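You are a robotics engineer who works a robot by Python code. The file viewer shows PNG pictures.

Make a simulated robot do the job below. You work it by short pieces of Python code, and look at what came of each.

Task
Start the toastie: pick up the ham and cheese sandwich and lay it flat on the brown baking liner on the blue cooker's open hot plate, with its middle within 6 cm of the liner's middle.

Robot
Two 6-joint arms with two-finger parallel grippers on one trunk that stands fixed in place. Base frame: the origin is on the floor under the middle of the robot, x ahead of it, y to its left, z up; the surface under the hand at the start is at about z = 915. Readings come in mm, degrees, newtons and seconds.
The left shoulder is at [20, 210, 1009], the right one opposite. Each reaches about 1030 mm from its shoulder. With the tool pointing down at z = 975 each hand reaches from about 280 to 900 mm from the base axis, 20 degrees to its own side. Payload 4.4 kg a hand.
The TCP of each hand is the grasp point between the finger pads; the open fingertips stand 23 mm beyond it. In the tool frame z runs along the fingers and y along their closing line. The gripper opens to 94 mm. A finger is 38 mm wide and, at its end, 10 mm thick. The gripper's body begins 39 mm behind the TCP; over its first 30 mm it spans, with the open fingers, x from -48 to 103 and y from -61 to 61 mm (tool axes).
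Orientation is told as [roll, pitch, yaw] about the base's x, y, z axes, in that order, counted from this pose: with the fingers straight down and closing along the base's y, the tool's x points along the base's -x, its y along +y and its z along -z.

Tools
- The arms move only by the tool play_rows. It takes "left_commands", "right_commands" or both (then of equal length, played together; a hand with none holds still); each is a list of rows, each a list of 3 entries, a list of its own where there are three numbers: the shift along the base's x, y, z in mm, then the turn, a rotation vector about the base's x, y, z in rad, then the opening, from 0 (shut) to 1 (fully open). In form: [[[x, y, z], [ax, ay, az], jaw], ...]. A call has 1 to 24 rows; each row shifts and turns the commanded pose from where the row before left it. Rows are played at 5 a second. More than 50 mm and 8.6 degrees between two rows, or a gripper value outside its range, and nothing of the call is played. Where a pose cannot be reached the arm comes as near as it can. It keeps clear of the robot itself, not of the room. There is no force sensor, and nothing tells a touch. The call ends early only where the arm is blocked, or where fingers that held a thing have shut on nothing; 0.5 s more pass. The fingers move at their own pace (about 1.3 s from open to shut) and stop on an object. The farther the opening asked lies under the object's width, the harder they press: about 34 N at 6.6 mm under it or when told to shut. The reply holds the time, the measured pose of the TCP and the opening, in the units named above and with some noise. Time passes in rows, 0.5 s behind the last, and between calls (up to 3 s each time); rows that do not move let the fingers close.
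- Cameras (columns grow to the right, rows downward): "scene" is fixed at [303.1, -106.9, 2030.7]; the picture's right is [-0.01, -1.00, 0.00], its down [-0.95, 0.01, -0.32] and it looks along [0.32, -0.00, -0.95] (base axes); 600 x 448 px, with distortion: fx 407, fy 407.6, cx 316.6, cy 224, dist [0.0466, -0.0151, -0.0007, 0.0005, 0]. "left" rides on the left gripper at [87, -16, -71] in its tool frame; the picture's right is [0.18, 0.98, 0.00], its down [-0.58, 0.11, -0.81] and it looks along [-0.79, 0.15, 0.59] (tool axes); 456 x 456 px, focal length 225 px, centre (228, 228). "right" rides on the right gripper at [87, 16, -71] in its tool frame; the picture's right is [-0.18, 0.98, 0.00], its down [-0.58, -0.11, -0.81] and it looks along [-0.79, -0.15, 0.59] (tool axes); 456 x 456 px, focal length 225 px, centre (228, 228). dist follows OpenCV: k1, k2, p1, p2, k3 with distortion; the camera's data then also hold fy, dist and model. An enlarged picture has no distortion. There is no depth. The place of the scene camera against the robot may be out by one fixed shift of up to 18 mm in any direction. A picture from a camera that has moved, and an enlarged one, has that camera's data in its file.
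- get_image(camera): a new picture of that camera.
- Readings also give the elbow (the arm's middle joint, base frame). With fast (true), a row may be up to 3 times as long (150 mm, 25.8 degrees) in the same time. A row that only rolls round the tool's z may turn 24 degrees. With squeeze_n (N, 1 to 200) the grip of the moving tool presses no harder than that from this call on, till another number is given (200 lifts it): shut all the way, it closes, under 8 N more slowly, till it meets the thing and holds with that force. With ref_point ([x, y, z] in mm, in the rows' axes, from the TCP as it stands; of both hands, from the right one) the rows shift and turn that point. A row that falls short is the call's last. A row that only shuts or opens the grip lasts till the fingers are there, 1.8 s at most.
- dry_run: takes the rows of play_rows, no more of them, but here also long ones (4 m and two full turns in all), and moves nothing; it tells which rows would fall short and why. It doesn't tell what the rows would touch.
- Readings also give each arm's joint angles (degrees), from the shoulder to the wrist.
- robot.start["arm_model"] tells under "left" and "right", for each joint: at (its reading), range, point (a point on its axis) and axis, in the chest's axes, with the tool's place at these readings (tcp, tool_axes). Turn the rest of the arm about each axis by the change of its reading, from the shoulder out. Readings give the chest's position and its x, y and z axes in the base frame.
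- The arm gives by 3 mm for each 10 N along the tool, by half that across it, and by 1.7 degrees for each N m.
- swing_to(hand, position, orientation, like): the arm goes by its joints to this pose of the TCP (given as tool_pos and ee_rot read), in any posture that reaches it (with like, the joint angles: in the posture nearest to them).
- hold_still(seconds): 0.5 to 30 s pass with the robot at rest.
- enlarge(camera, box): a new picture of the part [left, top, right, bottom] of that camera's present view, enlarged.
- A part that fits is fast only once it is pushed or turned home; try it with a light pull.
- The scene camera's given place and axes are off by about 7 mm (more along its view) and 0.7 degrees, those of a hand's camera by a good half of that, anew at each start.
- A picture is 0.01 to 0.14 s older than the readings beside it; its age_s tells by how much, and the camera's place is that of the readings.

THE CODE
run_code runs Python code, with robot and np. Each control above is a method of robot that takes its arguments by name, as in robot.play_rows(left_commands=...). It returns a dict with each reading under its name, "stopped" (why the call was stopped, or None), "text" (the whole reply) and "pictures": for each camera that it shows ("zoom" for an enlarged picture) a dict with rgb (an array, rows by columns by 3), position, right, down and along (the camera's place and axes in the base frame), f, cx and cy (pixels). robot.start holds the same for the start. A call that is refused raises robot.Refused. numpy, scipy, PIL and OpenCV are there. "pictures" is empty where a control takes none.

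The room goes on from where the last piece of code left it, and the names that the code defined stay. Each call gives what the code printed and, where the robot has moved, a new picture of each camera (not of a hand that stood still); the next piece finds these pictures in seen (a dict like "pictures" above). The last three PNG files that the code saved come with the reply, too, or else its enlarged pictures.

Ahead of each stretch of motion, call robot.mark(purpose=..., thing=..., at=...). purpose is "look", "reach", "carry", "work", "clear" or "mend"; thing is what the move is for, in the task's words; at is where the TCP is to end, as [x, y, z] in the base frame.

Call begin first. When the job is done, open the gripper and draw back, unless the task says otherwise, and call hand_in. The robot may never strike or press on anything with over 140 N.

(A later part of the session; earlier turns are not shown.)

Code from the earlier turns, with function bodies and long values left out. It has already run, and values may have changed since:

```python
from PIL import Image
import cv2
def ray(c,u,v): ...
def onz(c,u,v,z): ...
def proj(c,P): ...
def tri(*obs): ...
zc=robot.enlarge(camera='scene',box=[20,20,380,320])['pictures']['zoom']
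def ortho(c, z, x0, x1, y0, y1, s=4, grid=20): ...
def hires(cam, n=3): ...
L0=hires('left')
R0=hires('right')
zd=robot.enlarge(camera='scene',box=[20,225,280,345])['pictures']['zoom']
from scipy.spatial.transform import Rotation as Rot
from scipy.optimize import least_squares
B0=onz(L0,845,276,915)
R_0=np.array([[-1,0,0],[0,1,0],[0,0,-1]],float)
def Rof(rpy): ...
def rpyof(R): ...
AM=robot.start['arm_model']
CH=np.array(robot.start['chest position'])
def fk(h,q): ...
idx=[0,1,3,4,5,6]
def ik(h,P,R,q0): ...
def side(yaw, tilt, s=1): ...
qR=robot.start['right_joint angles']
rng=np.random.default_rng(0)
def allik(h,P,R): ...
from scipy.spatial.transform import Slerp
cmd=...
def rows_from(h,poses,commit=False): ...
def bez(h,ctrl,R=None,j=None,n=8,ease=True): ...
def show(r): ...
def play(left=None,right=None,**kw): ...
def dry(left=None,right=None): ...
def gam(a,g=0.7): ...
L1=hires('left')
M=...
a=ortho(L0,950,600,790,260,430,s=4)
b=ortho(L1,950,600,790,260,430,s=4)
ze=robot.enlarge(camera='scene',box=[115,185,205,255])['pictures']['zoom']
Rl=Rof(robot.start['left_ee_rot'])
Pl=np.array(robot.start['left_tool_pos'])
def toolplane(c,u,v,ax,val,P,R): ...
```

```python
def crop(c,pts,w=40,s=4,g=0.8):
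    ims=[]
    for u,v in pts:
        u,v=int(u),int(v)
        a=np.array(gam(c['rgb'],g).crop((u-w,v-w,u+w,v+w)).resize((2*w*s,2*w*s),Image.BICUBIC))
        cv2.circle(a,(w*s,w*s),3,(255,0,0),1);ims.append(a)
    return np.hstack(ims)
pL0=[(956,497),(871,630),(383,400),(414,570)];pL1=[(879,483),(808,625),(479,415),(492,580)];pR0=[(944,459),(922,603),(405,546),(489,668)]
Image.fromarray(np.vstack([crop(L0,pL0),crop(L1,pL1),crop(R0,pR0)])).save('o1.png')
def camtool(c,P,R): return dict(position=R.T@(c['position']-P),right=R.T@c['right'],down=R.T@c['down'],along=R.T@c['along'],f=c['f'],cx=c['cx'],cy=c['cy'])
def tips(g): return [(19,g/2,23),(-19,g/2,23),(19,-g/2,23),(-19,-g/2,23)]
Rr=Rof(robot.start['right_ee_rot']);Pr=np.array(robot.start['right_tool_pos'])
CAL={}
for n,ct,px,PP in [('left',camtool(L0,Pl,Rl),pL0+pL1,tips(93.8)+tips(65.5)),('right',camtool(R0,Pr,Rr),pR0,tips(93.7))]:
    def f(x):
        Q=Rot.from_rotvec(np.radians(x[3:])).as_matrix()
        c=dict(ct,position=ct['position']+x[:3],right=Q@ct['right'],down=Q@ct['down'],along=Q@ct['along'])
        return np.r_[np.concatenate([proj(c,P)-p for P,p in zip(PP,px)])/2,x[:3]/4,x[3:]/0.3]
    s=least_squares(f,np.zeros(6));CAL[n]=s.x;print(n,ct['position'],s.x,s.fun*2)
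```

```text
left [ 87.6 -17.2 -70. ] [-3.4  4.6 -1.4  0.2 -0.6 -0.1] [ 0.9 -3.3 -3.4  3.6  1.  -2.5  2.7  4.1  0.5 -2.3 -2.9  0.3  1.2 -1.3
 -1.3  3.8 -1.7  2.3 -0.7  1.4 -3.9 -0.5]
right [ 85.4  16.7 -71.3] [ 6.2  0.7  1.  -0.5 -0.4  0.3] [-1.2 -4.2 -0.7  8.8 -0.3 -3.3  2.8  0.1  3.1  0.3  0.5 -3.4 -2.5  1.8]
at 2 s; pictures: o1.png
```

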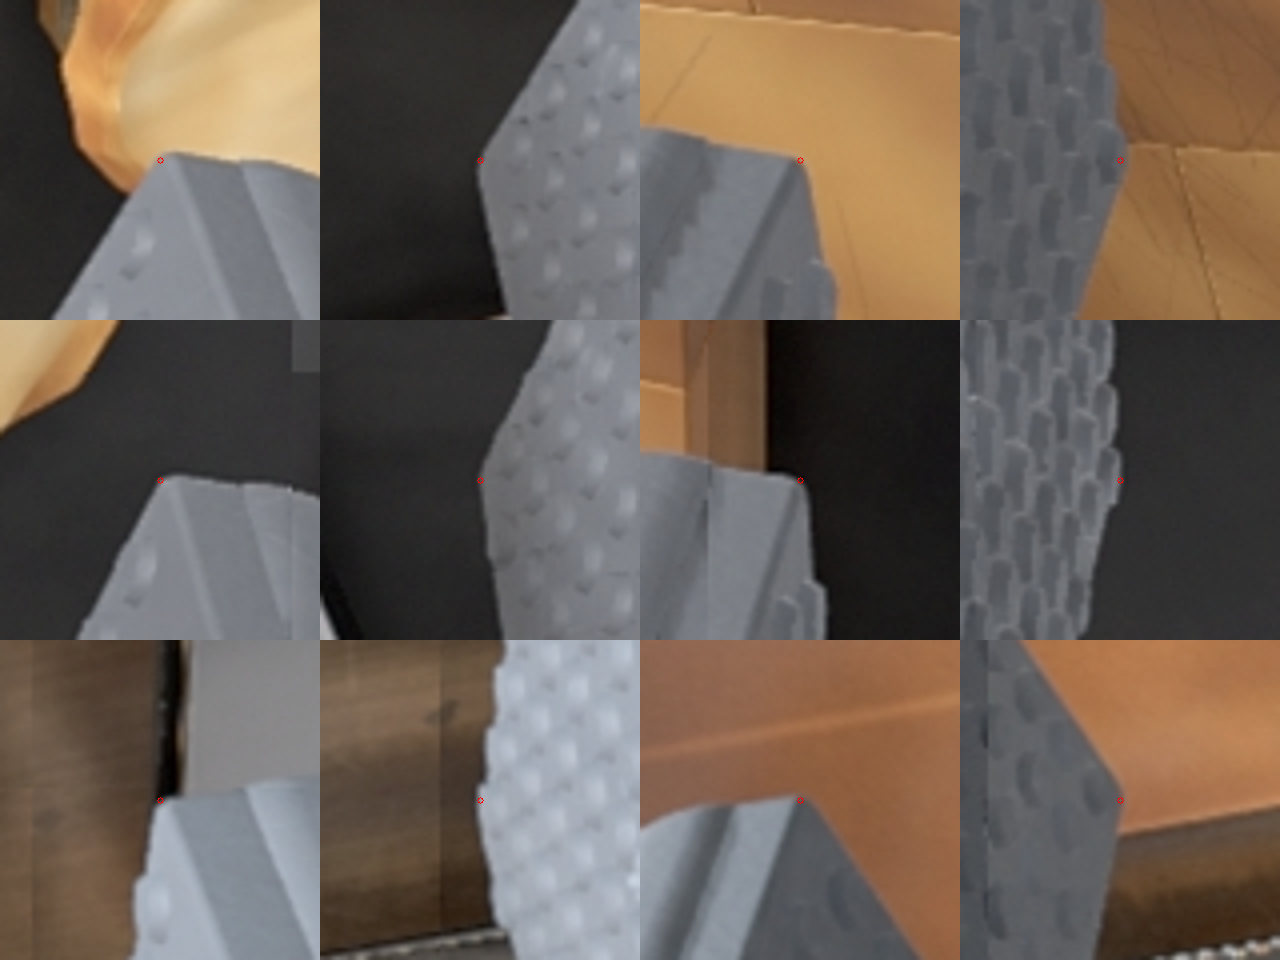

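```python
zf=robot.enlarge(camera='scene',box=[30,20,260,220])['pictures']['zoom']
Image.fromarray(zf['rgb']).resize((1200,894),Image.BICUBIC).save('o2.png')
sc=seen['scene']
for z in (1100,1150,1200,1250): print(z,'rim centre',onz(sc,121,71,z),'near',onz(sc,115,110,z),'right',onz(sc,168,68,z))
for z in (1350,1400,1450): print('wall cabinet',onz(sc,122,50,z),onz(sc,371,74,z))
print('wrist', [onz(sc,*p,1301) for p in [(90,150),(72,170),(160,185),(135,163)]], proj(sc,[663,310,1301]))
def fix(c,h):
    # apply the fingertip calibration to a hand camera
    ct=camtool(L0,Pl,Rl) if h=='left' else camtool(R0,Pr,Rr)
    A=np.c_[ct['right'],ct['down'],ct['along']];B=np.c_[c['right'],c['down'],c['along']];R=B@A.T
    Q=R@Rot.from_rotvec(np.radians(CAL[h][3:]*0.5)).as_matrix()@R.T
    return dict(c,position=c['position']+R@CAL[h][:3],right=Q@c['right'],down=Q@c['down'],along=Q@c['along'])
for k,(a,b) in M.items(): print(k,tri((fix(L0,'left'),*a),(fix(L1,'left'),*b)))
```

```text
1100 rim centre [1066.4  414.4 1100. ] near [ 943.5  414.2 1100. ] right [1076.   288.9 1100. ]
1150 rim centre [1025.4  386.4 1150. ] near [ 909.1  386.2 1150. ] right [1034.5  267.6 1150. ]
1200 rim centre [ 984.4  358.4 1200. ] near [ 874.7  358.2 1200. ] right [ 993.   246.3 1200. ]
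1250 rim centre [ 943.4  330.4 1250. ] near [ 840.3  330.2 1250. ] right [ 951.5  225.1 1250. ]
wall cabinet [ 912.3  278.8 1350. ] [ 849.6 -223.9 1350. ]
wall cabinet [ 867.5  250.5 1400. ] [ 809.4 -215.3 1400. ]
wall cabinet [ 822.8  222.2 1450. ] [ 769.3 -206.7 1450. ]
wrist [array([ 713.,  338., 1301.]), array([ 669.3,  365.5, 1301. ]), array([ 635.6,  192.7, 1301. ]), array([ 683.5,  246.4, 1301. ])] [100.6 172.7]
bread centre (array([700.5, 345.8, 951.4]), [0.1, 0.1])
cheese1 (array([628.1, 342.3, 926.8]), [0.3, 0.3])
cheese2 (array([639. , 396.5, 928.7]), [0.0, 0.0])
cheese3 (array([668.4, 281.9, 927.3]), [0.1, 0.1])
cheese4 (array([722.4, 294. , 931.5]), [0.1, 0.1])
board top (array([657.8, 240.5, 950.4]), [0.1, 0.1])
board bot (array([658. , 240.4, 910.5]), [0.3, 0.3])
b2top (array([651.2, 191.6, 951.5]), [0.6, 0.6])
b2bot (array([651. , 191.4, 913. ]), [0.2, 0.2])
b3 (array([687.9, 187.6, 954.7]), [0.1, 0.1])
b4 (array([714.7, 159.3, 990. ]), [13.9, 13.9])
scale (array([958.4, 257. , 921.5]), [0.3, 0.3])
botbread (array([633.1, 373.5, 920.5]), [0.6, 0.6])
at 2 s; pictures: o2.png
```

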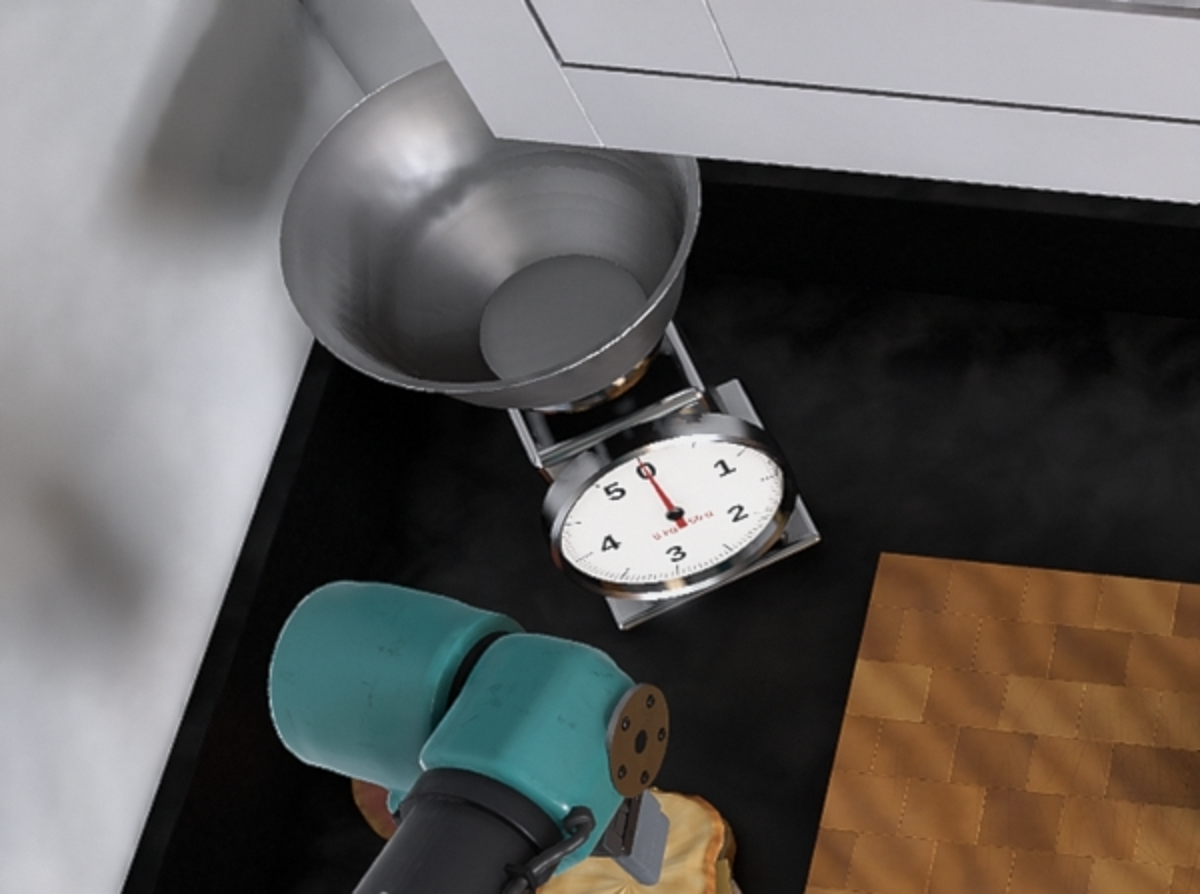

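```python
Rt=Rof([0,-8,-2]);print(Rt[:,2]*100)
path=bez('left',[[740,345,1090],[806,348,1040],[803,348,1010],[803,348,946]],Rt,0.42,n=12)
for p in path:print(p[0])
robot.mark(purpose='reach',thing='ham and cheese sandwich',at=[803,348,946])
r=play(left=path)
L2=hires('left'); gam(L2['rgb'][:900]).save('L2.png')
```

```text
[ 13.9  -0.5 -99. ]
[ 677.5  315.5 1119. ]
[ 696.1  322.9 1109.2]
[ 718.3  330.4 1096.1]
[ 741.5  336.8 1080.4]
[ 762.7  341.7 1062.9]
[ 779.8  344.9 1044.4]
[ 791.7  346.7 1025.6]
[ 798.7  347.5 1006.8]
[801.9 347.9 988.5]
[802.9 348.  971.2]
[803.  348.  956.4]
[803. 348. 946.]
stopped: None
left [802.4, 348.6, 945.1] [-0.1, -8.1, -1.9] 40.2 [2.1, 52.5, 0.0, 63.4, -23.0, 57.0, 5.8]
right [630.0, -387.4, 1149.9] [-0.1, -0.1, -11.8] 93.7 [-0.8, 25.2, 0.0, 81.9, -20.9, 74.3, 18.5]
at 5 s; pictures: scene, left, L2.png
```

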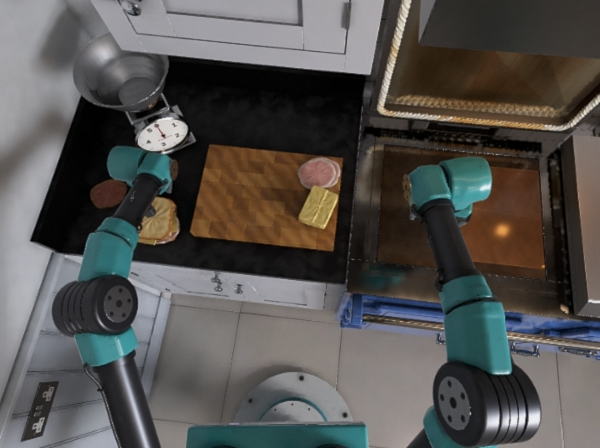

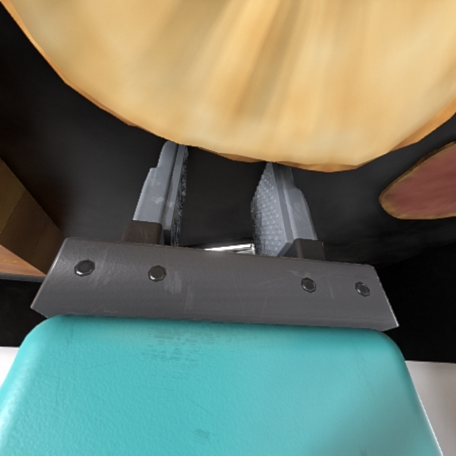

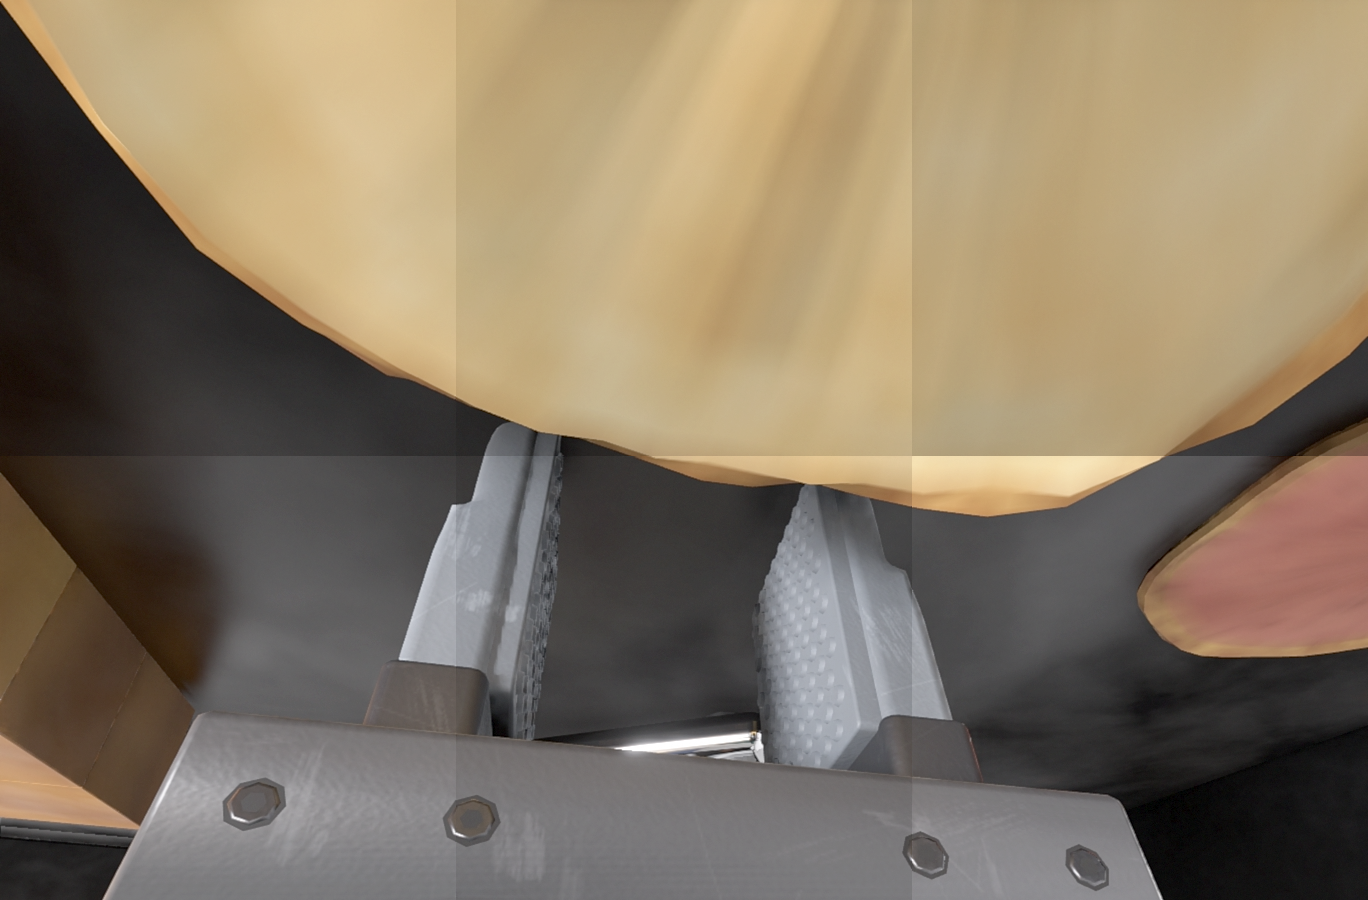

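```python
F0,F1,F2=[fix(c,'left') for c in (L0,L1,L2)]
print('notch',tri((F2,815,484),(F1,766,481),(F0,1058,519)))
print('scale corner',tri((F2,757,735),(F1,755,628)))
print('board bottom left edge',[onz(F2,*p,914) for p in [(0,472),(76,566),(190,700)]], 'expected y at those x on line through', onz(F1,468,109,914),onz(F1,470,400,914))
Image.fromarray(np.hstack([ortho(c,916,720,850,430,560,s=3.5) for c in (F0,F1,F2)])).save('o1.png')
Image.fromarray(np.hstack([ortho(c,951,690,820,280,410,s=3.5) for c in (F0,F1,F2)])).save('o2.png')
print('edge',[onz(F0,*p,914) for p in [(1006,0),(1200,30),(1367,57)]],onz(F1,1330,3,914))
def segd(a,b,c,d):
    t=np.linspace(0,1,30)[:,None];A=a+(b-a)*t;B=c+(d-c)*t
    return np.linalg.norm(A[:,None]-B[None],axis=-1).min()
def chain(h,q):
    P,R,p=fk(h,q); m=AM[h]
    # forearm axis
    q2=np.array(q,float);q2[4]+=180 ; w2=fk(h,q2)[2][5]; fe=(w2+p[5])/2
    return [p[1],p[3],p[4],fe,p[5],P]
print(np.array(chain('left',r['left_joint angles'])))
qL,_=ik('left',np.array([690,345,943]),Rof([0,0,-2]),r['left_joint angles']);cl=chain('left',qL);print(np.array(cl))
for yaw in (-3,5,15):
  for P in ([470,335,935],[548,340,935]):
    q,e=ik('right',np.array(P),side(yaw,0),[-58,74,0,81,60,-77,49]);cr=chain('right',q)
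    print(yaw,P,q,round(e,1),'min dist',round(min(segd(cl[i],cl[i+1],cr[j],cr[j+1]) for i in range(4) for j in range(4))))
print(np.array(cr))
```

```text
notch (array([755.8, 358.3, 957.1]), [2.6, 1.5, 1.3])
scale corner (array([896.6, 385.7, 918.7]), [0.4, 0.4])
board bottom left edge [array([818.5, 222.7, 914. ]), array([847.9, 218.3, 914. ]), array([918.1, 209.6, 914. ])] expected y at those x on line through [656.8 241.3 914. ] [761.8 227.7 914. ]
edge [array([572.4, 278.2, 914. ]), array([580.9, 346.8, 914. ]), array([588.9, 408.9, 914. ])] [601.8 499.  914. ]
[[  20.1  210.2 1007.8]
 [ 415.8  310.4 1239.7]
 [ 540.3  309.5 1224.1]
 [ 766.7  279.6 1117.9]
 [ 776.3  349.5 1118.8]
 [ 801.2  348.3  943.5]]
[[  20.1  210.2 1007.8]
 [ 358.   333.4 1309.5]
 [ 476.3  323.2 1269.2]
 [ 673.7  276.3 1120. ]
 [ 690.   345.  1120. ]
 [ 690.   345.   943. ]]
-3 [470, 335, 935] [-63.8  73.    0.   86.8  67.6 -83.1  51.3] 0.0 min dist 54
-3 [548, 340, 935] [-57.9  75.1   0.   78.1  63.  -78.2  46.3] 0.0 min dist 102
5 [470, 335, 935] [-63.5  71.3   0.   91.8  60.4 -79.7  55.4] 0.0 min dist 59
5 [548, 340, 935] [-57.4  73.2   0.   83.4  55.6 -74.5  50.9] 0.0 min dist 107
15 [470, 335, 935] [-62.8  69.5   0.   97.7  50.2 -76.6  60.7] 0.0 min dist 70
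15 [548, 340, 935] [-56.4  71.2   0.   89.3  45.2 -70.8  56.9] 0.0 min dist 118
[[  20.1 -209.  1007.8]
 [ 272.3  109.6 1242.8]
 [ 315.5  204.4 1172.8]
 [ 361.8  351.3  973.6]
 [ 377.   294.2  935. ]
 [ 548.   340.   935. ]]
at 5 s; pictures: o1.png, o2.png
```

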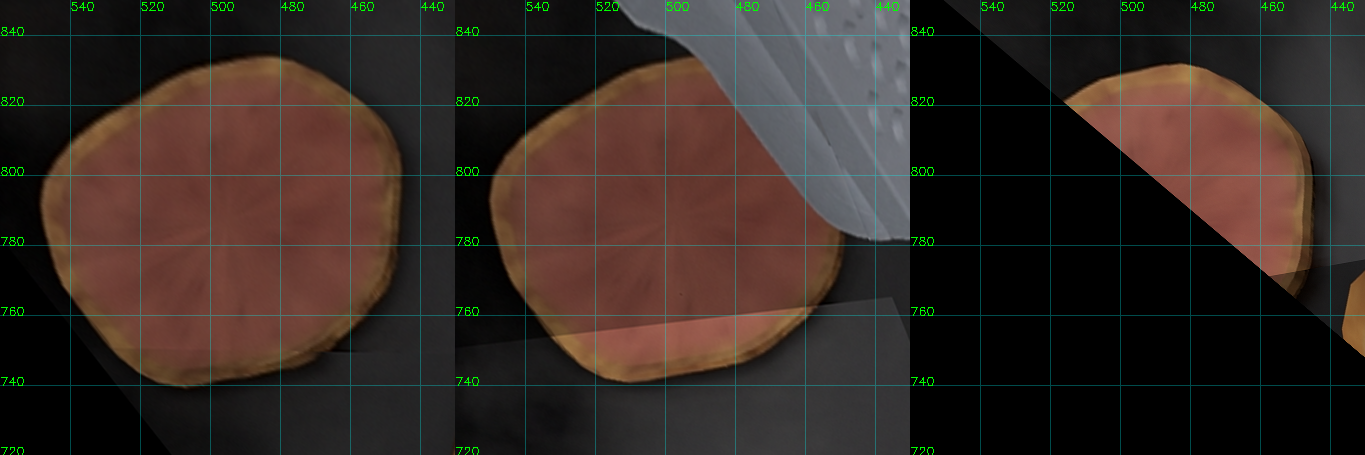

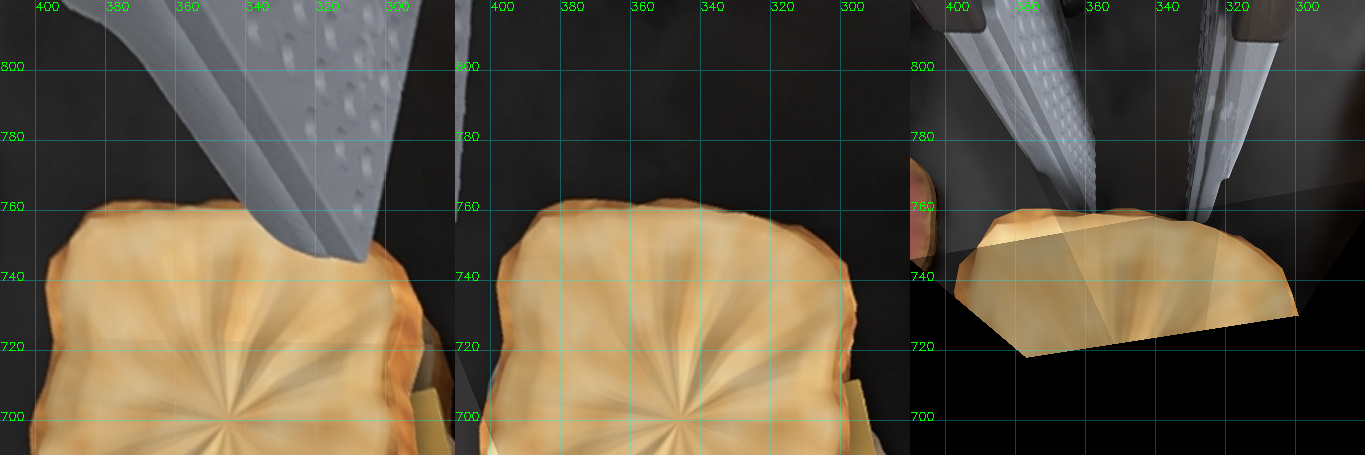

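```python
robot.mark(purpose='work',thing='ham and cheese sandwich',at=[704,346,943])
xs=[797,788,778,767,755,743,731,720,711,704]
path=[]
for i,x in enumerate(xs):
    a=min(1,(i+1)/3)
    path.append((np.array([x,348-2*(i+1)/10,946-2.5*a]),Rof([0,-8*(1-a),-2-2*a]),0.42))
r=play(left=path)
L3=hires('left')
zg=robot.enlarge(camera='scene',box=[90,195,210,290])['pictures']['zoom']
Image.fromarray(zg['rgb']).resize((1200,894),Image.BICUBIC).save('o2.png')
Image.fromarray(ortho(fix(L3,'left'),951,610,740,280,410,s=4)).save('o1.png')
```

```text
stopped: None
left [704.1, 346.0, 942.9] [-0.1, 0.1, -3.9] 39.4 [2.2, 42.7, 0.0, 83.8, -24.5, 55.4, 8.3]
right [629.9, -387.4, 1150.0] [-0.1, -0.1, -11.8] 93.7 [-0.8, 25.2, 0.0, 81.9, -20.9, 74.3, 18.5]
at 7 s; pictures: scene, left, o2.png, o1.png
```

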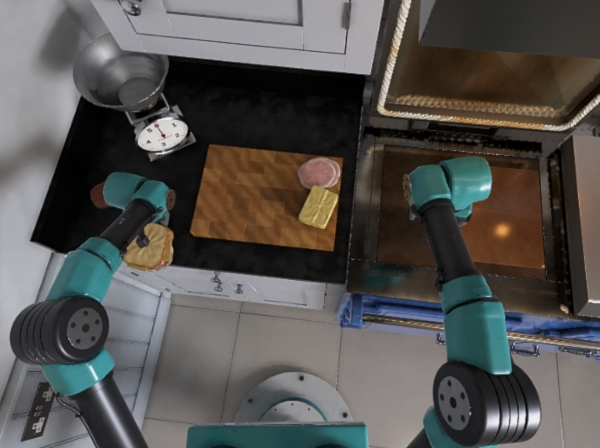

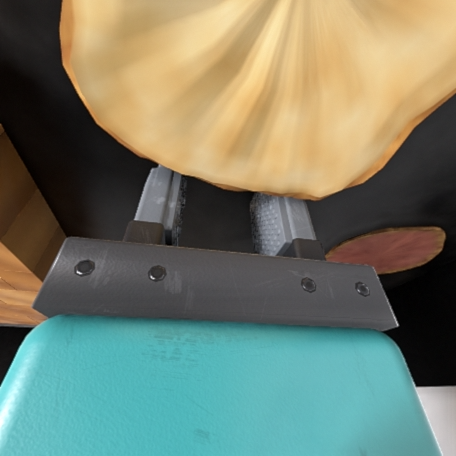

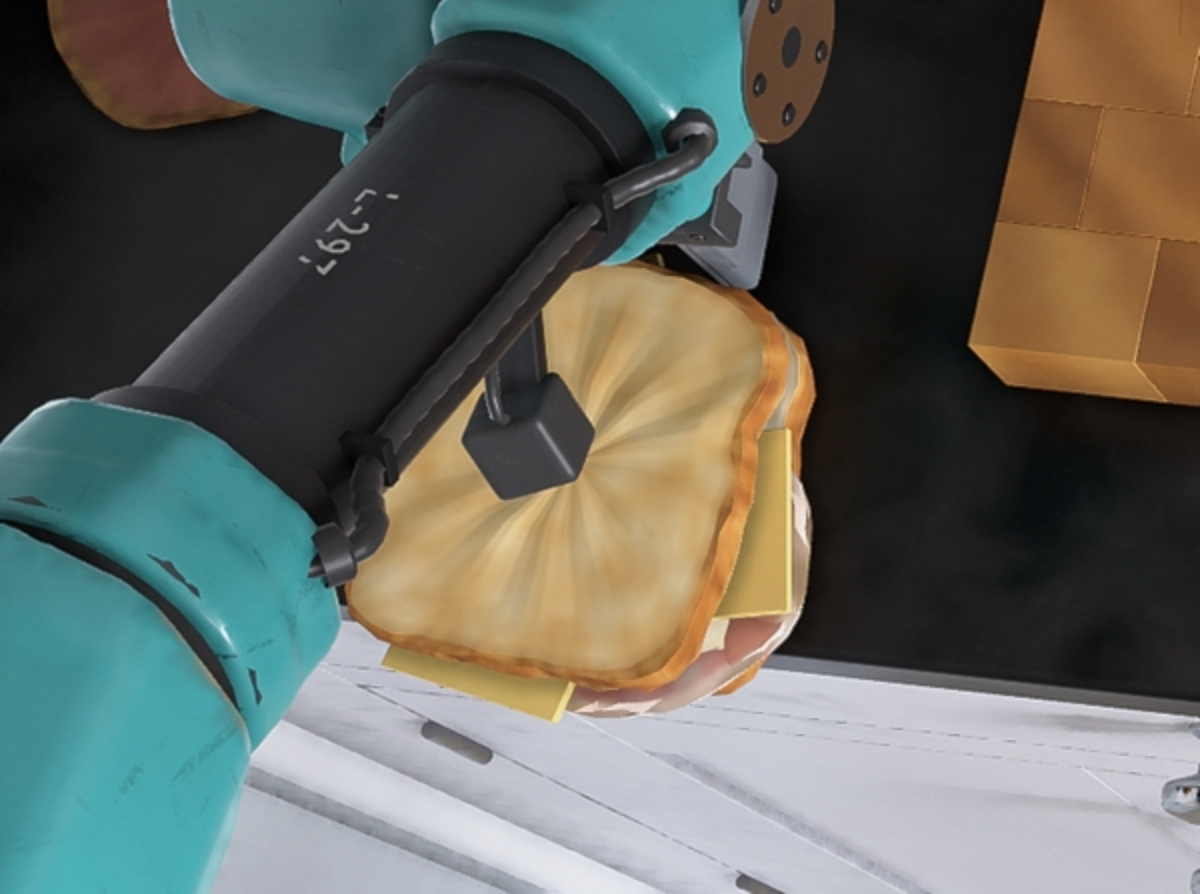

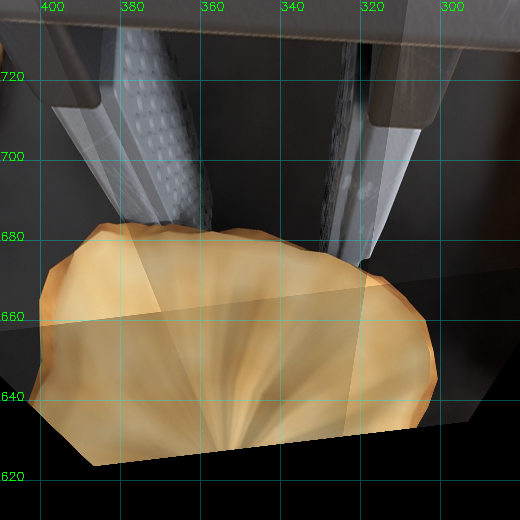

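```python
def h2(c,u,v,z): return onz(c,u/2,v/2,z)
e1,e2,e3=h2(zg,775,655,914.5),h2(zg,1195,703,914.5),h2(zg,343,606,914.5);print(e1,e2,e3)
ed=(e3-e2)/np.linalg.norm(e3-e2);nn=np.array([ed[1],-ed[0],0]);print(np.degrees(np.arctan2(nn[1],nn[0])))
print('board corner scene',h2(zg,968,345,953),h2(zg,1006,386,914.5))
for n,p,z in [('centre',(582,458),952),('near top',(520,660),952),('far top',(625,262),950),('cheese1',(556,721),928),('cheese2',(382,665),928),('cheese3',(790,612),928),('bot corner',(735,690),917),('bot far right',(800,340),926),('ham',(620,717),930)]:
    P=h2(zg,*p,z);print(n,P,round((P-e1)@nn,1))
print('before: centre',h2(ze,514,415,952),'cheese1',h2(ze,533,763,928),'bot near-left',h2(ze,400,750,917),'bot near right',h2(ze,755,710,917),'bot far right',h2(ze,790,245,926))
```

```text
[569.  299.8 914.5] [552.6 174.3 914.5] [585.8 429.9 914.5]
-7.4011793996916495
board corner scene [652.2 238.4 953. ] [651.5 238.1 914.5]
centre [619.6 348.3 952. ] 44.0
near top [559.7 359.  952. ] -16.9
far top [680.6 343.5 950. ] 105.1
cheese1 [547.  356.7 928. ] -29.1
cheese2 [564.5 409.6 928. ] -18.6
cheese3 [578.6 291.8 928. ] 10.6
bot corner [558.  309.6 917. ] -12.2
bot far right [663.3 297.9 926. ] 93.8
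ham [547.5 337.4 930. ] -26.1
before: centre [695.7 343.6 952. ] cheese1 [623.3 340.2 928. ] bot near-left [629.9 374.5 917. ] bot near right [638.  296.8 917. ] bot far right [745.3 296.4 926. ]
at 7 s; pictures: none, as the robot has not moved
```

```python
qpre,_=ik('right',np.array([495,320,938]),side(0,0),[-58,74,0,81,60,-77,49]);cr=chain('right',qpre)
qpin,_=ik('right',np.array([552,355,935]),side(-3,0),qpre);cr2=chain('right',qpin)
def md(cl,cr): return round(min(segd(cl[i],cl[i+1],cr[j],cr[j+1]) for i in range(5) for j in range(5)))
for P in ([607,350,1160],[600,440,1160],[560,460,1200],[600,440,1250],[620,460,1100],[520,460,1200],[600,470,1200]):
    q,e=ik('left',np.array(P),Rof([0,0,0]),r['left_joint angles']);cl=chain('left',q)
    print(P,q,round(e,1),'elbow',cl[1],md(cl,cr),md(cl,cr2))
print(qpre,np.array(cr))
for tgt,R in (([490,250,1000],side(8,0)),([495,320,938],side(0,0))):
    qt,_=ik('right',np.array(tgt),R,qpre);print(tgt,qt)
    for t in np.linspace(0,1,11):
        q=np.array(qR)*(1-t)+qt*t;P,Rq,p=fk('right',q);print('  ',P,Rq[:,2]*100,'wrist',p[5])
```

```text
[607, 350, 1160] [ -4.7  21.9   0.   87.7 -20.9  73.3  11.2] 0.0 elbow [ 231.7  337.7 1407. ] 156 183
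[600, 440, 1160] [  3.6  21.6   0.   83.3 -20.8  74.8   1.8] 0.0 elbow [ 230.1  366.7 1397.4] 164 191
[560, 460, 1200] [  4.4  16.3   0.   84.5 -20.4  78.4  -0.4] 0.0 elbow [ 190.1  372.6 1414.2] 186 212
[600, 440, 1250] [  0.6  21.3   0.   70.8 -20.1  87.9   0.2] 0.0 elbow [ 228.2  356.5 1402.4] 163 190
[620, 460, 1100] [  7.2  26.    0.   83.9 -21.4  68.8   0.4] 0.0 elbow [ 260.3  376.8 1375.1] 149 177
[520, 460, 1200] [  4.8  11.2   0.   91.6 -20.6  76.3   0. ] 0.0 elbow [ 151.1  375.1 1427.4] 205 231
[600, 470, 1200] [  5.   21.9   0.   75.5 -20.2  81.3  -2.2] 0.0 elbow [ 231.5  371.3 1394.8] 164 191
[-61.1  71.4   0.   89.3  62.5 -80.8  52.9] [[  20.1 -209.  1007.8]
 [ 240.4  128.7 1248.1]
 [ 277.9  226.5 1179. ]
 [ 318.   376.3  980.5]
 [ 318.   320.   938. ]
 [ 495.   320.   938. ]]
[490, 250, 1000] [-58.9  58.9   0.  106.6  52.8 -78.4  58.7]
   [ 630.8 -386.5 1149.2] [   0.1   -0.  -100. ] wrist [ 630.7 -386.4 1326.2]
   [ 677.6 -279.9 1118.4] [ 17.2  16.1 -97.2] wrist [ 647.1 -308.4 1290.4]
   [ 705.9 -171.7 1097. ] [ 31.2  31.9 -89.5] wrist [ 650.7 -228.2 1255.4]
   [ 717.1  -69.  1082.3] [ 42.7  44.8 -78.6] wrist [ 641.5 -148.3 1221.3]
   [ 713.7   22.8 1070.9] [ 52.9  53.2 -66.1] wrist [ 620.1  -71.3 1187.9]
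   [ 698.2  100.5 1060. ] [ 62.5  56.6 -53.7] wrist [ 587.4    0.3 1155.1]
   [ 672.4  162.  1048. ] [ 72.   55.  -42.3] wrist [ 545.    64.7 1122.9]
   [ 638.   206.9 1034.5] [ 81.1  48.9 -32.1] wrist [ 494.4  120.3 1091.3]
   [ 595.7  235.4 1020.5] [ 89.2  39.3 -22.4] wrist [ 437.9  166.  1060.2]
   [ 546.3  249.  1008.2] [ 95.5  27.1 -12.2] wrist [ 377.3  201.  1029.7]
   [ 490.  250. 1000.] [99.  13.9 -0. ] wrist [ 314.7  225.4 1000. ]
[495, 320, 938] [-61.1  71.4   0.   89.3  62.5 -80.8  52.9]
   [ 630.8 -386.5 1149.2] [   0.1   -0.  -100. ] wrist [ 630.7 -386.4 1326.2]
   [ 688.1 -272.7 1116.7] [ 18.2  17.7 -96.7] wrist [ 655.8 -304.1 1287.9]
   [ 725.2 -155.8 1094.4] [ 32.9  34.6 -87.9] wrist [ 667. -217. 1250.]
   [ 743.4  -43.8 1078.6] [ 45.   47.7 -75.5] wrist [ 663.7 -128.3 1212.2]
   [ 744.9   57.3 1065.1] [ 55.7  55.5 -61.8] wrist [ 646.2  -40.9 1174.5]
   [ 731.8  143.7 1050.4] [ 65.9  57.3 -48.7] wrist [ 615.1   42.2 1136.5]
   [ 706.1  213.2 1032.1] [ 75.8  53.5 -37.3] wrist [ 571.9  118.6 1098.1]
   [ 668.8  265.  1009.8] [ 85.   44.7 -27.8] wrist [ 518.3  185.9 1059.1]
   [620.7 299.1 985. ] [ 92.7  31.9 -19.5] wrist [ 456.6  242.6 1019.5]
   [562.5 316.7 960. ] [ 98.   16.5 -10.8] wrist [389.  287.5 979.1]
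   [495. 320. 938.] [100.  -0.  -0.] wrist [318. 320. 938.]
at 7 s; pictures: none, as the robot has not moved
```

```python
Rp=cmd['left']['R']
robot.mark(purpose='work',thing='ham and cheese sandwich',at=[681,347,943])
r=play(left=[(np.array([x,y,943.5]),Rp,0.42) for x,y in [(698,346.3),(690,346.7),(684,347),(681,347.2)]])
robot.mark(purpose='clear',thing='ham and cheese sandwich',at=[490,445,1200])
path=bez('left',[[697,346,960],[705,346,1050],[640,370,1160],[490,445,1200]],Rof([0,0,-8]),0.42,n=13)
r=play(left=path)
L4=hires('left');gam(L4['rgb'][:900]).save('L4.png')
zg=robot.enlarge(camera='scene',box=[90,195,210,290])['pictures']['zoom']
Image.fromarray(zg['rgb']).resize((1200,894),Image.BICUBIC).save('o2.png')
```

```text
stopped: None
left [680.9, 347.2, 944.1] [-0.1, 0.2, -3.9] 39.4 [2.3, 40.1, 0.0, 89.1, -25.3, 52.9, 9.6]
right [630.0, -387.5, 1149.9] [-0.1, -0.1, -11.8] 93.7 [-0.8, 25.2, 0.0, 81.9, -20.9, 74.3, 18.5]
stopped: None
left [488.3, 443.2, 1200.6] [-0.2, 0.0, -8.1] 39.4 [3.4, 7.1, 0.0, 97.9, -20.7, 74.8, -6.0]
right [629.8, -387.5, 1150.0] [-0.1, -0.1, -11.8] 93.7 [-0.8, 25.2, 0.0, 81.9, -20.9, 74.2, 18.5]
at 11 s; pictures: scene, left, L4.png, o2.png
```

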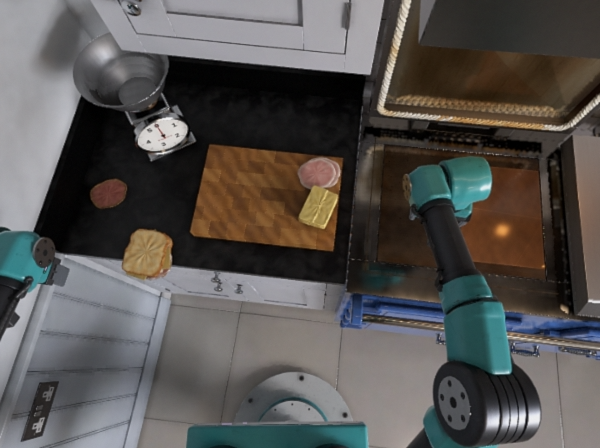

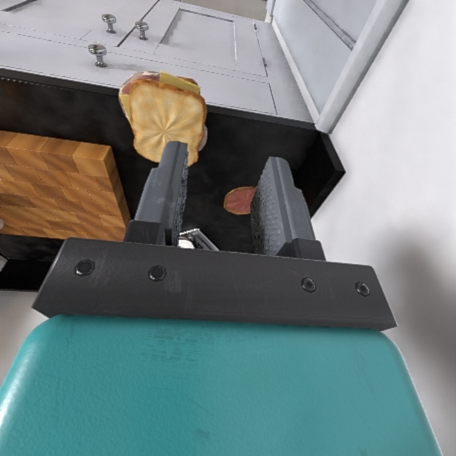

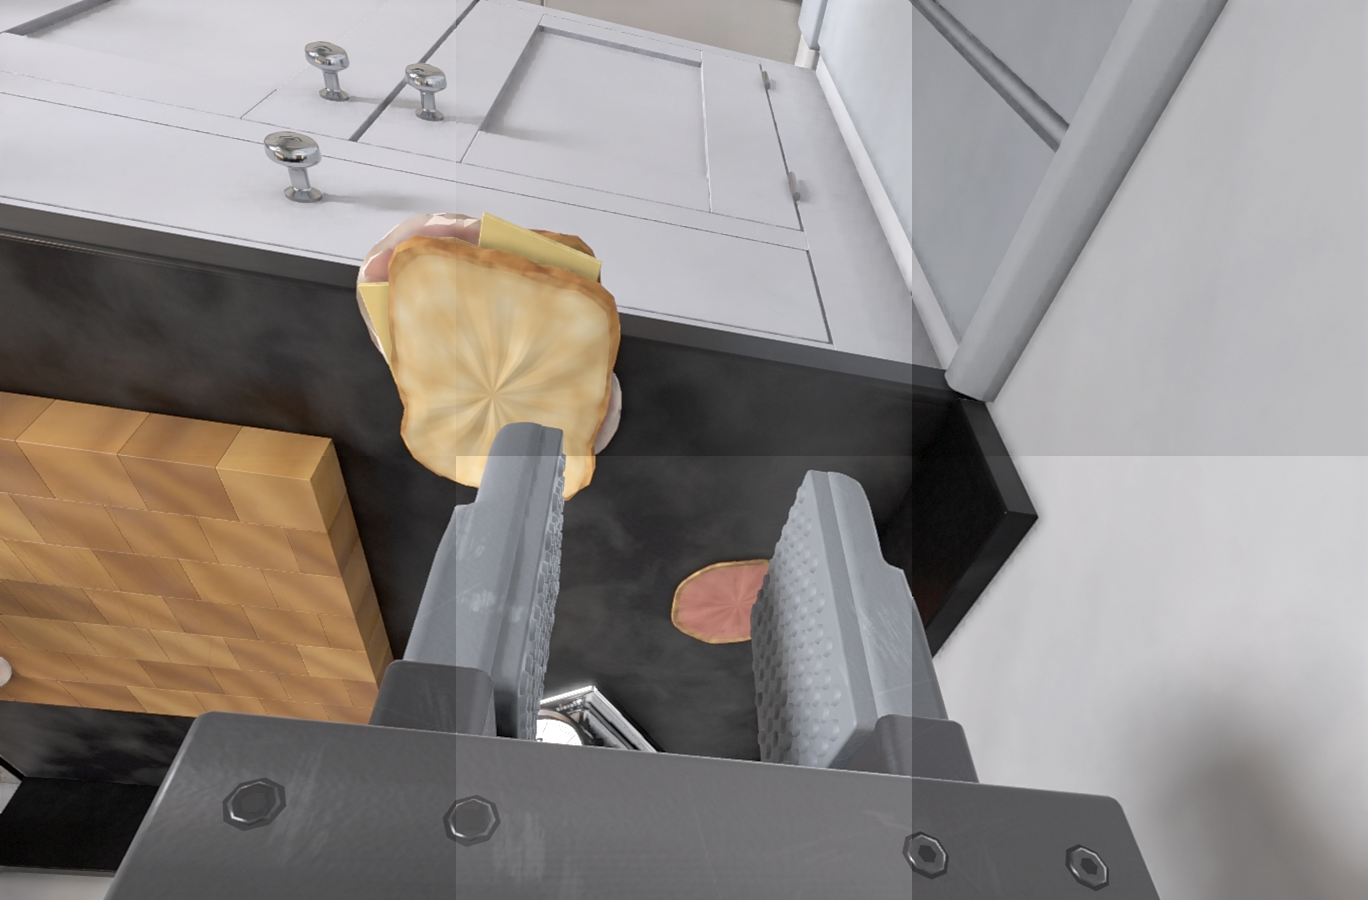

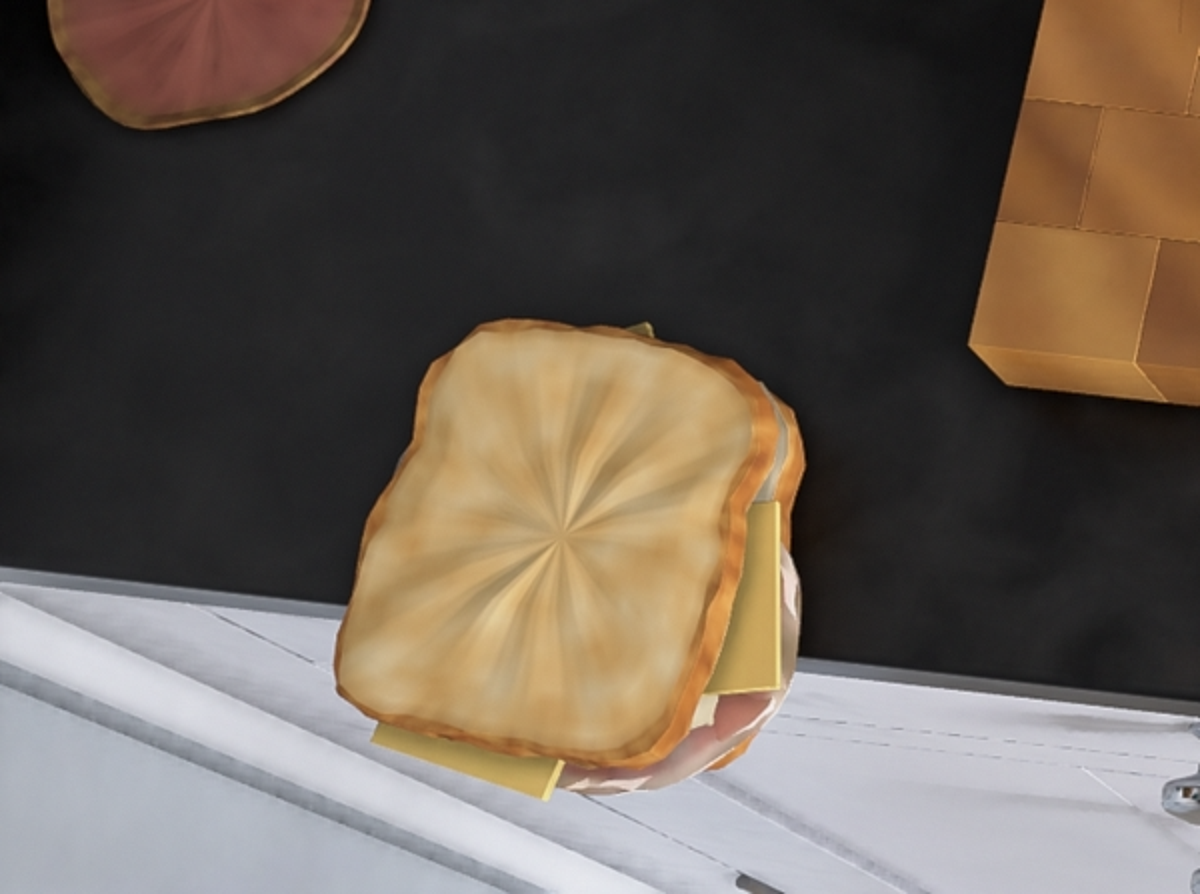

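```python
F4=fix(L4,'left')
C=h2(zg,563,535,952);print('centre scene',C,(C-e1)@nn,'left',onz(F4,492,394,952),tri((zg,563/2,535/2),(F4,492,394)))
print('cheese1',tri((zg,548/2,799/2),(F4,484,213)),'cheese2',tri((zg,371/2,741/2),(F4,601,264)))
print('edge left cam',onz(F4,355,288,914.5),onz(F4,622,333,914.5),onz(F4,900,383,914.5))
print('board',tri((F4,332,438),(F1,468,109),(F0,845,276)),tri((F4,310,478),(F1,443,151),(F0,859,320)))
print('knob',tri((F4,292,148),(zd,897/2,422/2)))
print('butter',tri((F0,52,512),(zc,476,274)))
for tgt,R in (([485,200,1050],side(12,0)),([470,180,1040],side(15,0))):
    qt,_=ik('right',np.array(tgt),R,qpre);print(tgt,qt,rpyof(R))
    for t in np.linspace(0,1,11):
        q=np.array(qR)*(1-t)+qt*t;P,Rq,p=fk('right',q);print('  ',P,Rq[:,2]*100,'wrist',p[5])
```

```text
centre scene [596.5 351.1 952. ] 20.697283690422534 left [599.8 352.4 952. ] (array([598. , 352. , 952.1]), [1.6, 1.6])
cheese1 (array([526.2, 357.5, 926.6]), [1.8, 1.8]) cheese2 (array([542.8, 408.9, 931.5]), [1.7, 1.7])
edge left cam [568.4 283.6 914.5] [584.6 416.9 914.5] [605.1 571.8 914.5]
board (array([656.9, 240.1, 913.5]), [0.8, 1.1, 0.4]) (array([656.5, 240.1, 952.9]), [1.0, 1.1, 0.3])
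knob (array([555.5, 206.2, 763.9]), [1.1, 1.1])
butter (array([ 718. , -121.8,  984. ]), [3.2, 3.2])
[485, 200, 1050] [-57.2  49.4   0.  116.   47.6 -75.9  59.6] [ 90.   0. -78.]
   [ 630.8 -386.5 1149.2] [   0.1   -0.  -100. ] wrist [ 630.7 -386.4 1326.2]
   [ 670.8 -285.4 1121.8] [ 16.9  15.2 -97.4] wrist [ 640.8 -312.4 1294.2]
   [ 693.8 -183.7 1103.6] [ 30.8  30.4 -90.2] wrist [ 639.4 -237.5 1263.2]
   [ 701.2  -87.8 1092. ] [ 42.2  43.1 -79.8] wrist [ 626.5 -164.1 1233.2]
   [ 695.2   -2.5 1084.3] [ 52.2  51.9 -67.7] wrist [ 602.8  -94.3 1204.1]
   [ 678.4   69.1 1077.9] [ 61.5  56.1 -55.4] wrist [ 569.4  -30.1 1175.9]
   [ 652.7  125.3 1071.3] [ 70.6  55.7 -43.7] wrist [ 527.7   26.8 1148.7]
   [ 619.8  165.6 1064. ] [ 79.4  51.1 -33. ] wrist [ 479.3   75.2 1122.4]
   [ 580.6  190.5 1056.8] [ 87.4  43.  -22.7] wrist [ 425.9  114.3 1097.1]
   [ 535.5  201.2 1051.5] [ 93.8  32.5 -12.1] wrist [ 369.5  143.7 1072.9]
   [ 485.  200. 1050.] [97.8 20.8 -0. ] wrist [ 311.9  163.2 1050. ]
[470, 180, 1040] [-56.8  48.5   0.  121.9  43.7 -77.9  63.9] [ 90.   0. -75.]
   [ 630.8 -386.5 1149.2] [   0.1   -0.  -100. ] wrist [ 630.7 -386.4 1326.2]
   [ 668.9 -286.  1119.2] [ 16.5  14.7 -97.5] wrist [ 639.6 -312.  1291.8]
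   [ 689.5 -185.  1098.1] [ 30.   29.5 -90.7] wrist [ 636.4 -237.2 1258.6]
   [ 694.3  -90.2 1083.5] [ 41.2  42.  -80.9] wrist [ 621.4 -164.6 1226.6]
   [ 685.6   -6.4 1072.9] [ 51.   50.9 -69.4] wrist [ 595.4  -96.4 1195.7]
   [ 666.3   63.3 1064.2] [ 60.1  55.4 -57.5] wrist [ 559.8  -34.8 1166. ]
   [ 638.5  117.1 1056. ] [ 69.1  55.6 -46.1] wrist [ 516.1   18.6 1137.6]
   [ 604.   154.6 1048.2] [ 77.8  51.9 -35.3] wrist [ 466.2   62.8 1110.7]
   [ 564.   176.4 1041.7] [ 85.8  45.  -24.6] wrist [ 412.1   96.8 1085.3]
   [ 519.3  184.1 1038.3] [ 92.4  35.9 -13.2] wrist [ 355.7  120.6 1061.6]
   [ 470.  180. 1040.] [96.6 25.9 -0. ] wrist [ 299.   134.2 1040. ]
at 11 s; pictures: none, as the robot has not moved
```

```python
robot.mark(purpose='reach',thing='ham and cheese sandwich',at=[549,356,934])
tgt=np.array([485,200,1050.]);R=side(12,0)
qt,_=ik('right',tgt,R,qpre)
r=robot.swing_to(hand='right',position=tgt.tolist(),orientation=[float(a) for a in rpyof(R)],like=[float(a) for a in qt])
show(r);print(r['text'])
cmd['right'].update(P=tgt,R=R)
zh=robot.enlarge(camera='scene',box=[360,120,580,310])['pictures']['zoom']
Image.fromarray(zh['rgb']).resize((1200,894),Image.BICUBIC).save('o2.png')
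```

```text
stopped: None
left [488.5, 442.9, 1200.5] [-0.2, 0.1, -8.1] 39.4 [3.4, 7.2, 0.0, 97.9, -20.7, 74.8, -6.0]
right [485.3, 200.0, 1049.7] [90.1, -0.1, -78.0] 93.7 [-57.2, 49.5, 0.0, 115.9, 47.6, -76.0, 59.5]
t: 16.0
left_tool_pos: [488.5, 442.9, 1200.5]
left_ee_rot: [-0.2, 0.1, -8.1]
left_finger_gap: 39.4
left_joint angles: [3.4, 7.2, 0.0, 97.9, -20.7, 74.8, -6.0]
left_elbow: [117.1, 373.2, 1440.4]
right_tool_pos: [485.3, 200.0, 1049.7]
right_ee_rot: [90.1, -0.1, -78.0]
right_finger_gap: 93.7
right_joint angles: [-57.2, 49.5, 0.0, 115.9, 47.6, -76.0, 59.5]
right_elbow: [226.2, -0.0, 1376.5]
chest position: [0.1, 0.6, 1007.8]
chest axes: [[1.0, 0.0, 0.0], [0.0, 1.0, 0.0], [0.0, 0.0, 1.0]]
at 16 s; pictures: scene, right, o2.png
```

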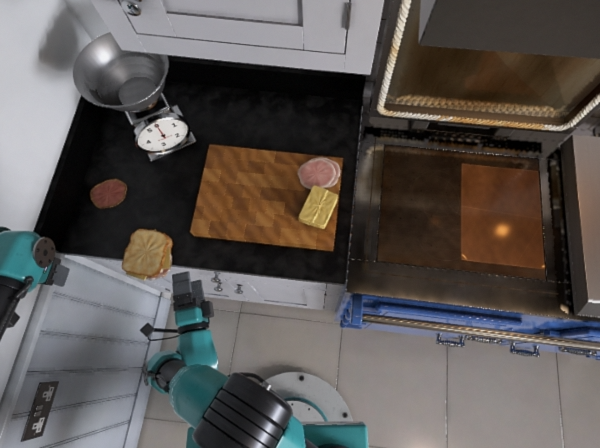

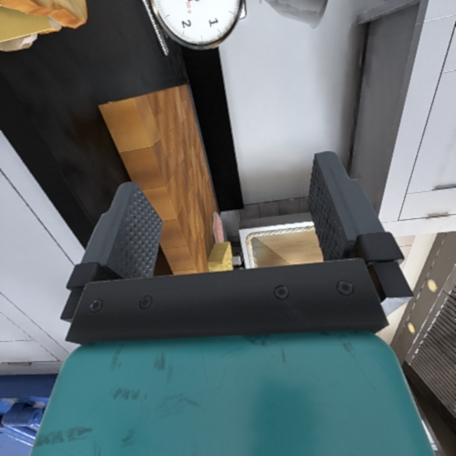

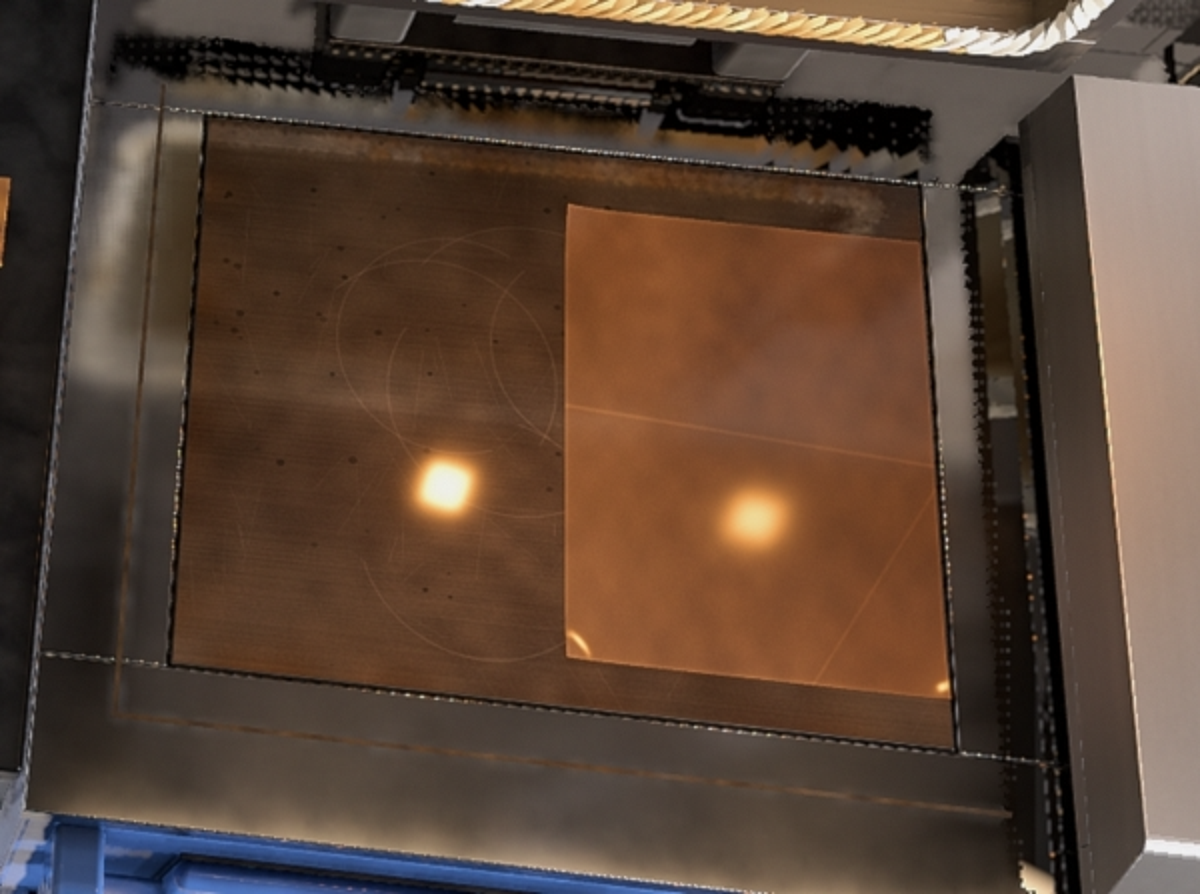

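```python
G0=fix(R0,'right')
R1=hires('right');G1=fix(R1,'right')
for n,a,b in [('near-left',(317,182),(566,657)),('far-left',(602,659),(567,204)),('crease',(513,510),(567,405)),('spot1',(557,206),(425,590)),('spot2',(634,407),(430,374)),('spot3',(811,322),(280,462)),('crease2',(30,289),(817,683))]:
    print(n,tri((G0,*a),(zh,b[0]/2,b[1]/2)),onz(G0,*a,915),h2(zh,*b,915))
print('board',tri((G0,1202,548),(zc,510,204)),onz(G0,1202,548,953),onz(G0,1171,502,914),onz(zc,510,204,953))
LC=[h2(zh,*p,915) for p in [(566,657),(567,204),(918,241),(949,698)]];print(LC,np.mean(LC,0))
path=bez('right',[[478,290,1010],[465,364,934],[492,362,934]],side(-4,0),0.85,n=10)
dry(right=path+[(np.array([549,357,934.]),side(-4,0),0.85)])
```

```text
near-left (array([ 579.3, -527.4,  887.4]), [2.4, 2.4]) [ 578.1 -514.5  915. ] [ 570.7 -515.6  915. ]
far-left (array([ 865.1, -547.9,  926.2]), [2.5, 2.5]) [ 877.8 -552.8  915. ] [ 870.  -554.8  915. ]
crease (array([ 728.1, -529.6,  927.9]), [3.0, 3.0]) [ 738.2 -534.9  915. ] [ 731.2 -536.9  915. ]
spot1 (array([ 650.1, -471.5,  787.8]), [2.5, 2.5]) [ 619.8 -434.8  915. ] [ 613.2 -436.   915. ]
spot2 (array([ 882.6, -548.5,  591.8]), [5.6, 5.6]) [ 707.7 -444.3  915. ] [ 753.2 -453.9  915. ]
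spot3 (array([ 692.9, -353.4,  928.2]), [1.5, 1.5]) [ 701.1 -354.4  915. ] [ 696.2 -355.4  915. ]
crease2 (array([ 559. , -672.1,  897.5]), [2.5, 2.5]) [ 560.3 -656.2  915. ] [ 552.7 -662.2  915. ]
board (array([ 872.9, -192.7,  954.8]), [0.3, 0.3]) [ 875.6 -191.8  953. ] [ 877.2 -191.2  914. ] [ 873.6 -192.7  953. ]
[array([ 570.7, -515.6,  915. ]), array([ 870. , -554.8,  915. ]), array([ 840.3, -776.3,  915. ]), array([ 542.5, -738.6,  915. ])] [ 705.9 -646.3  915. ]
every row is in reach
at 16 s; pictures: scene, 086_zoom.png, 087_zoom.png, 088_zoom.png
```

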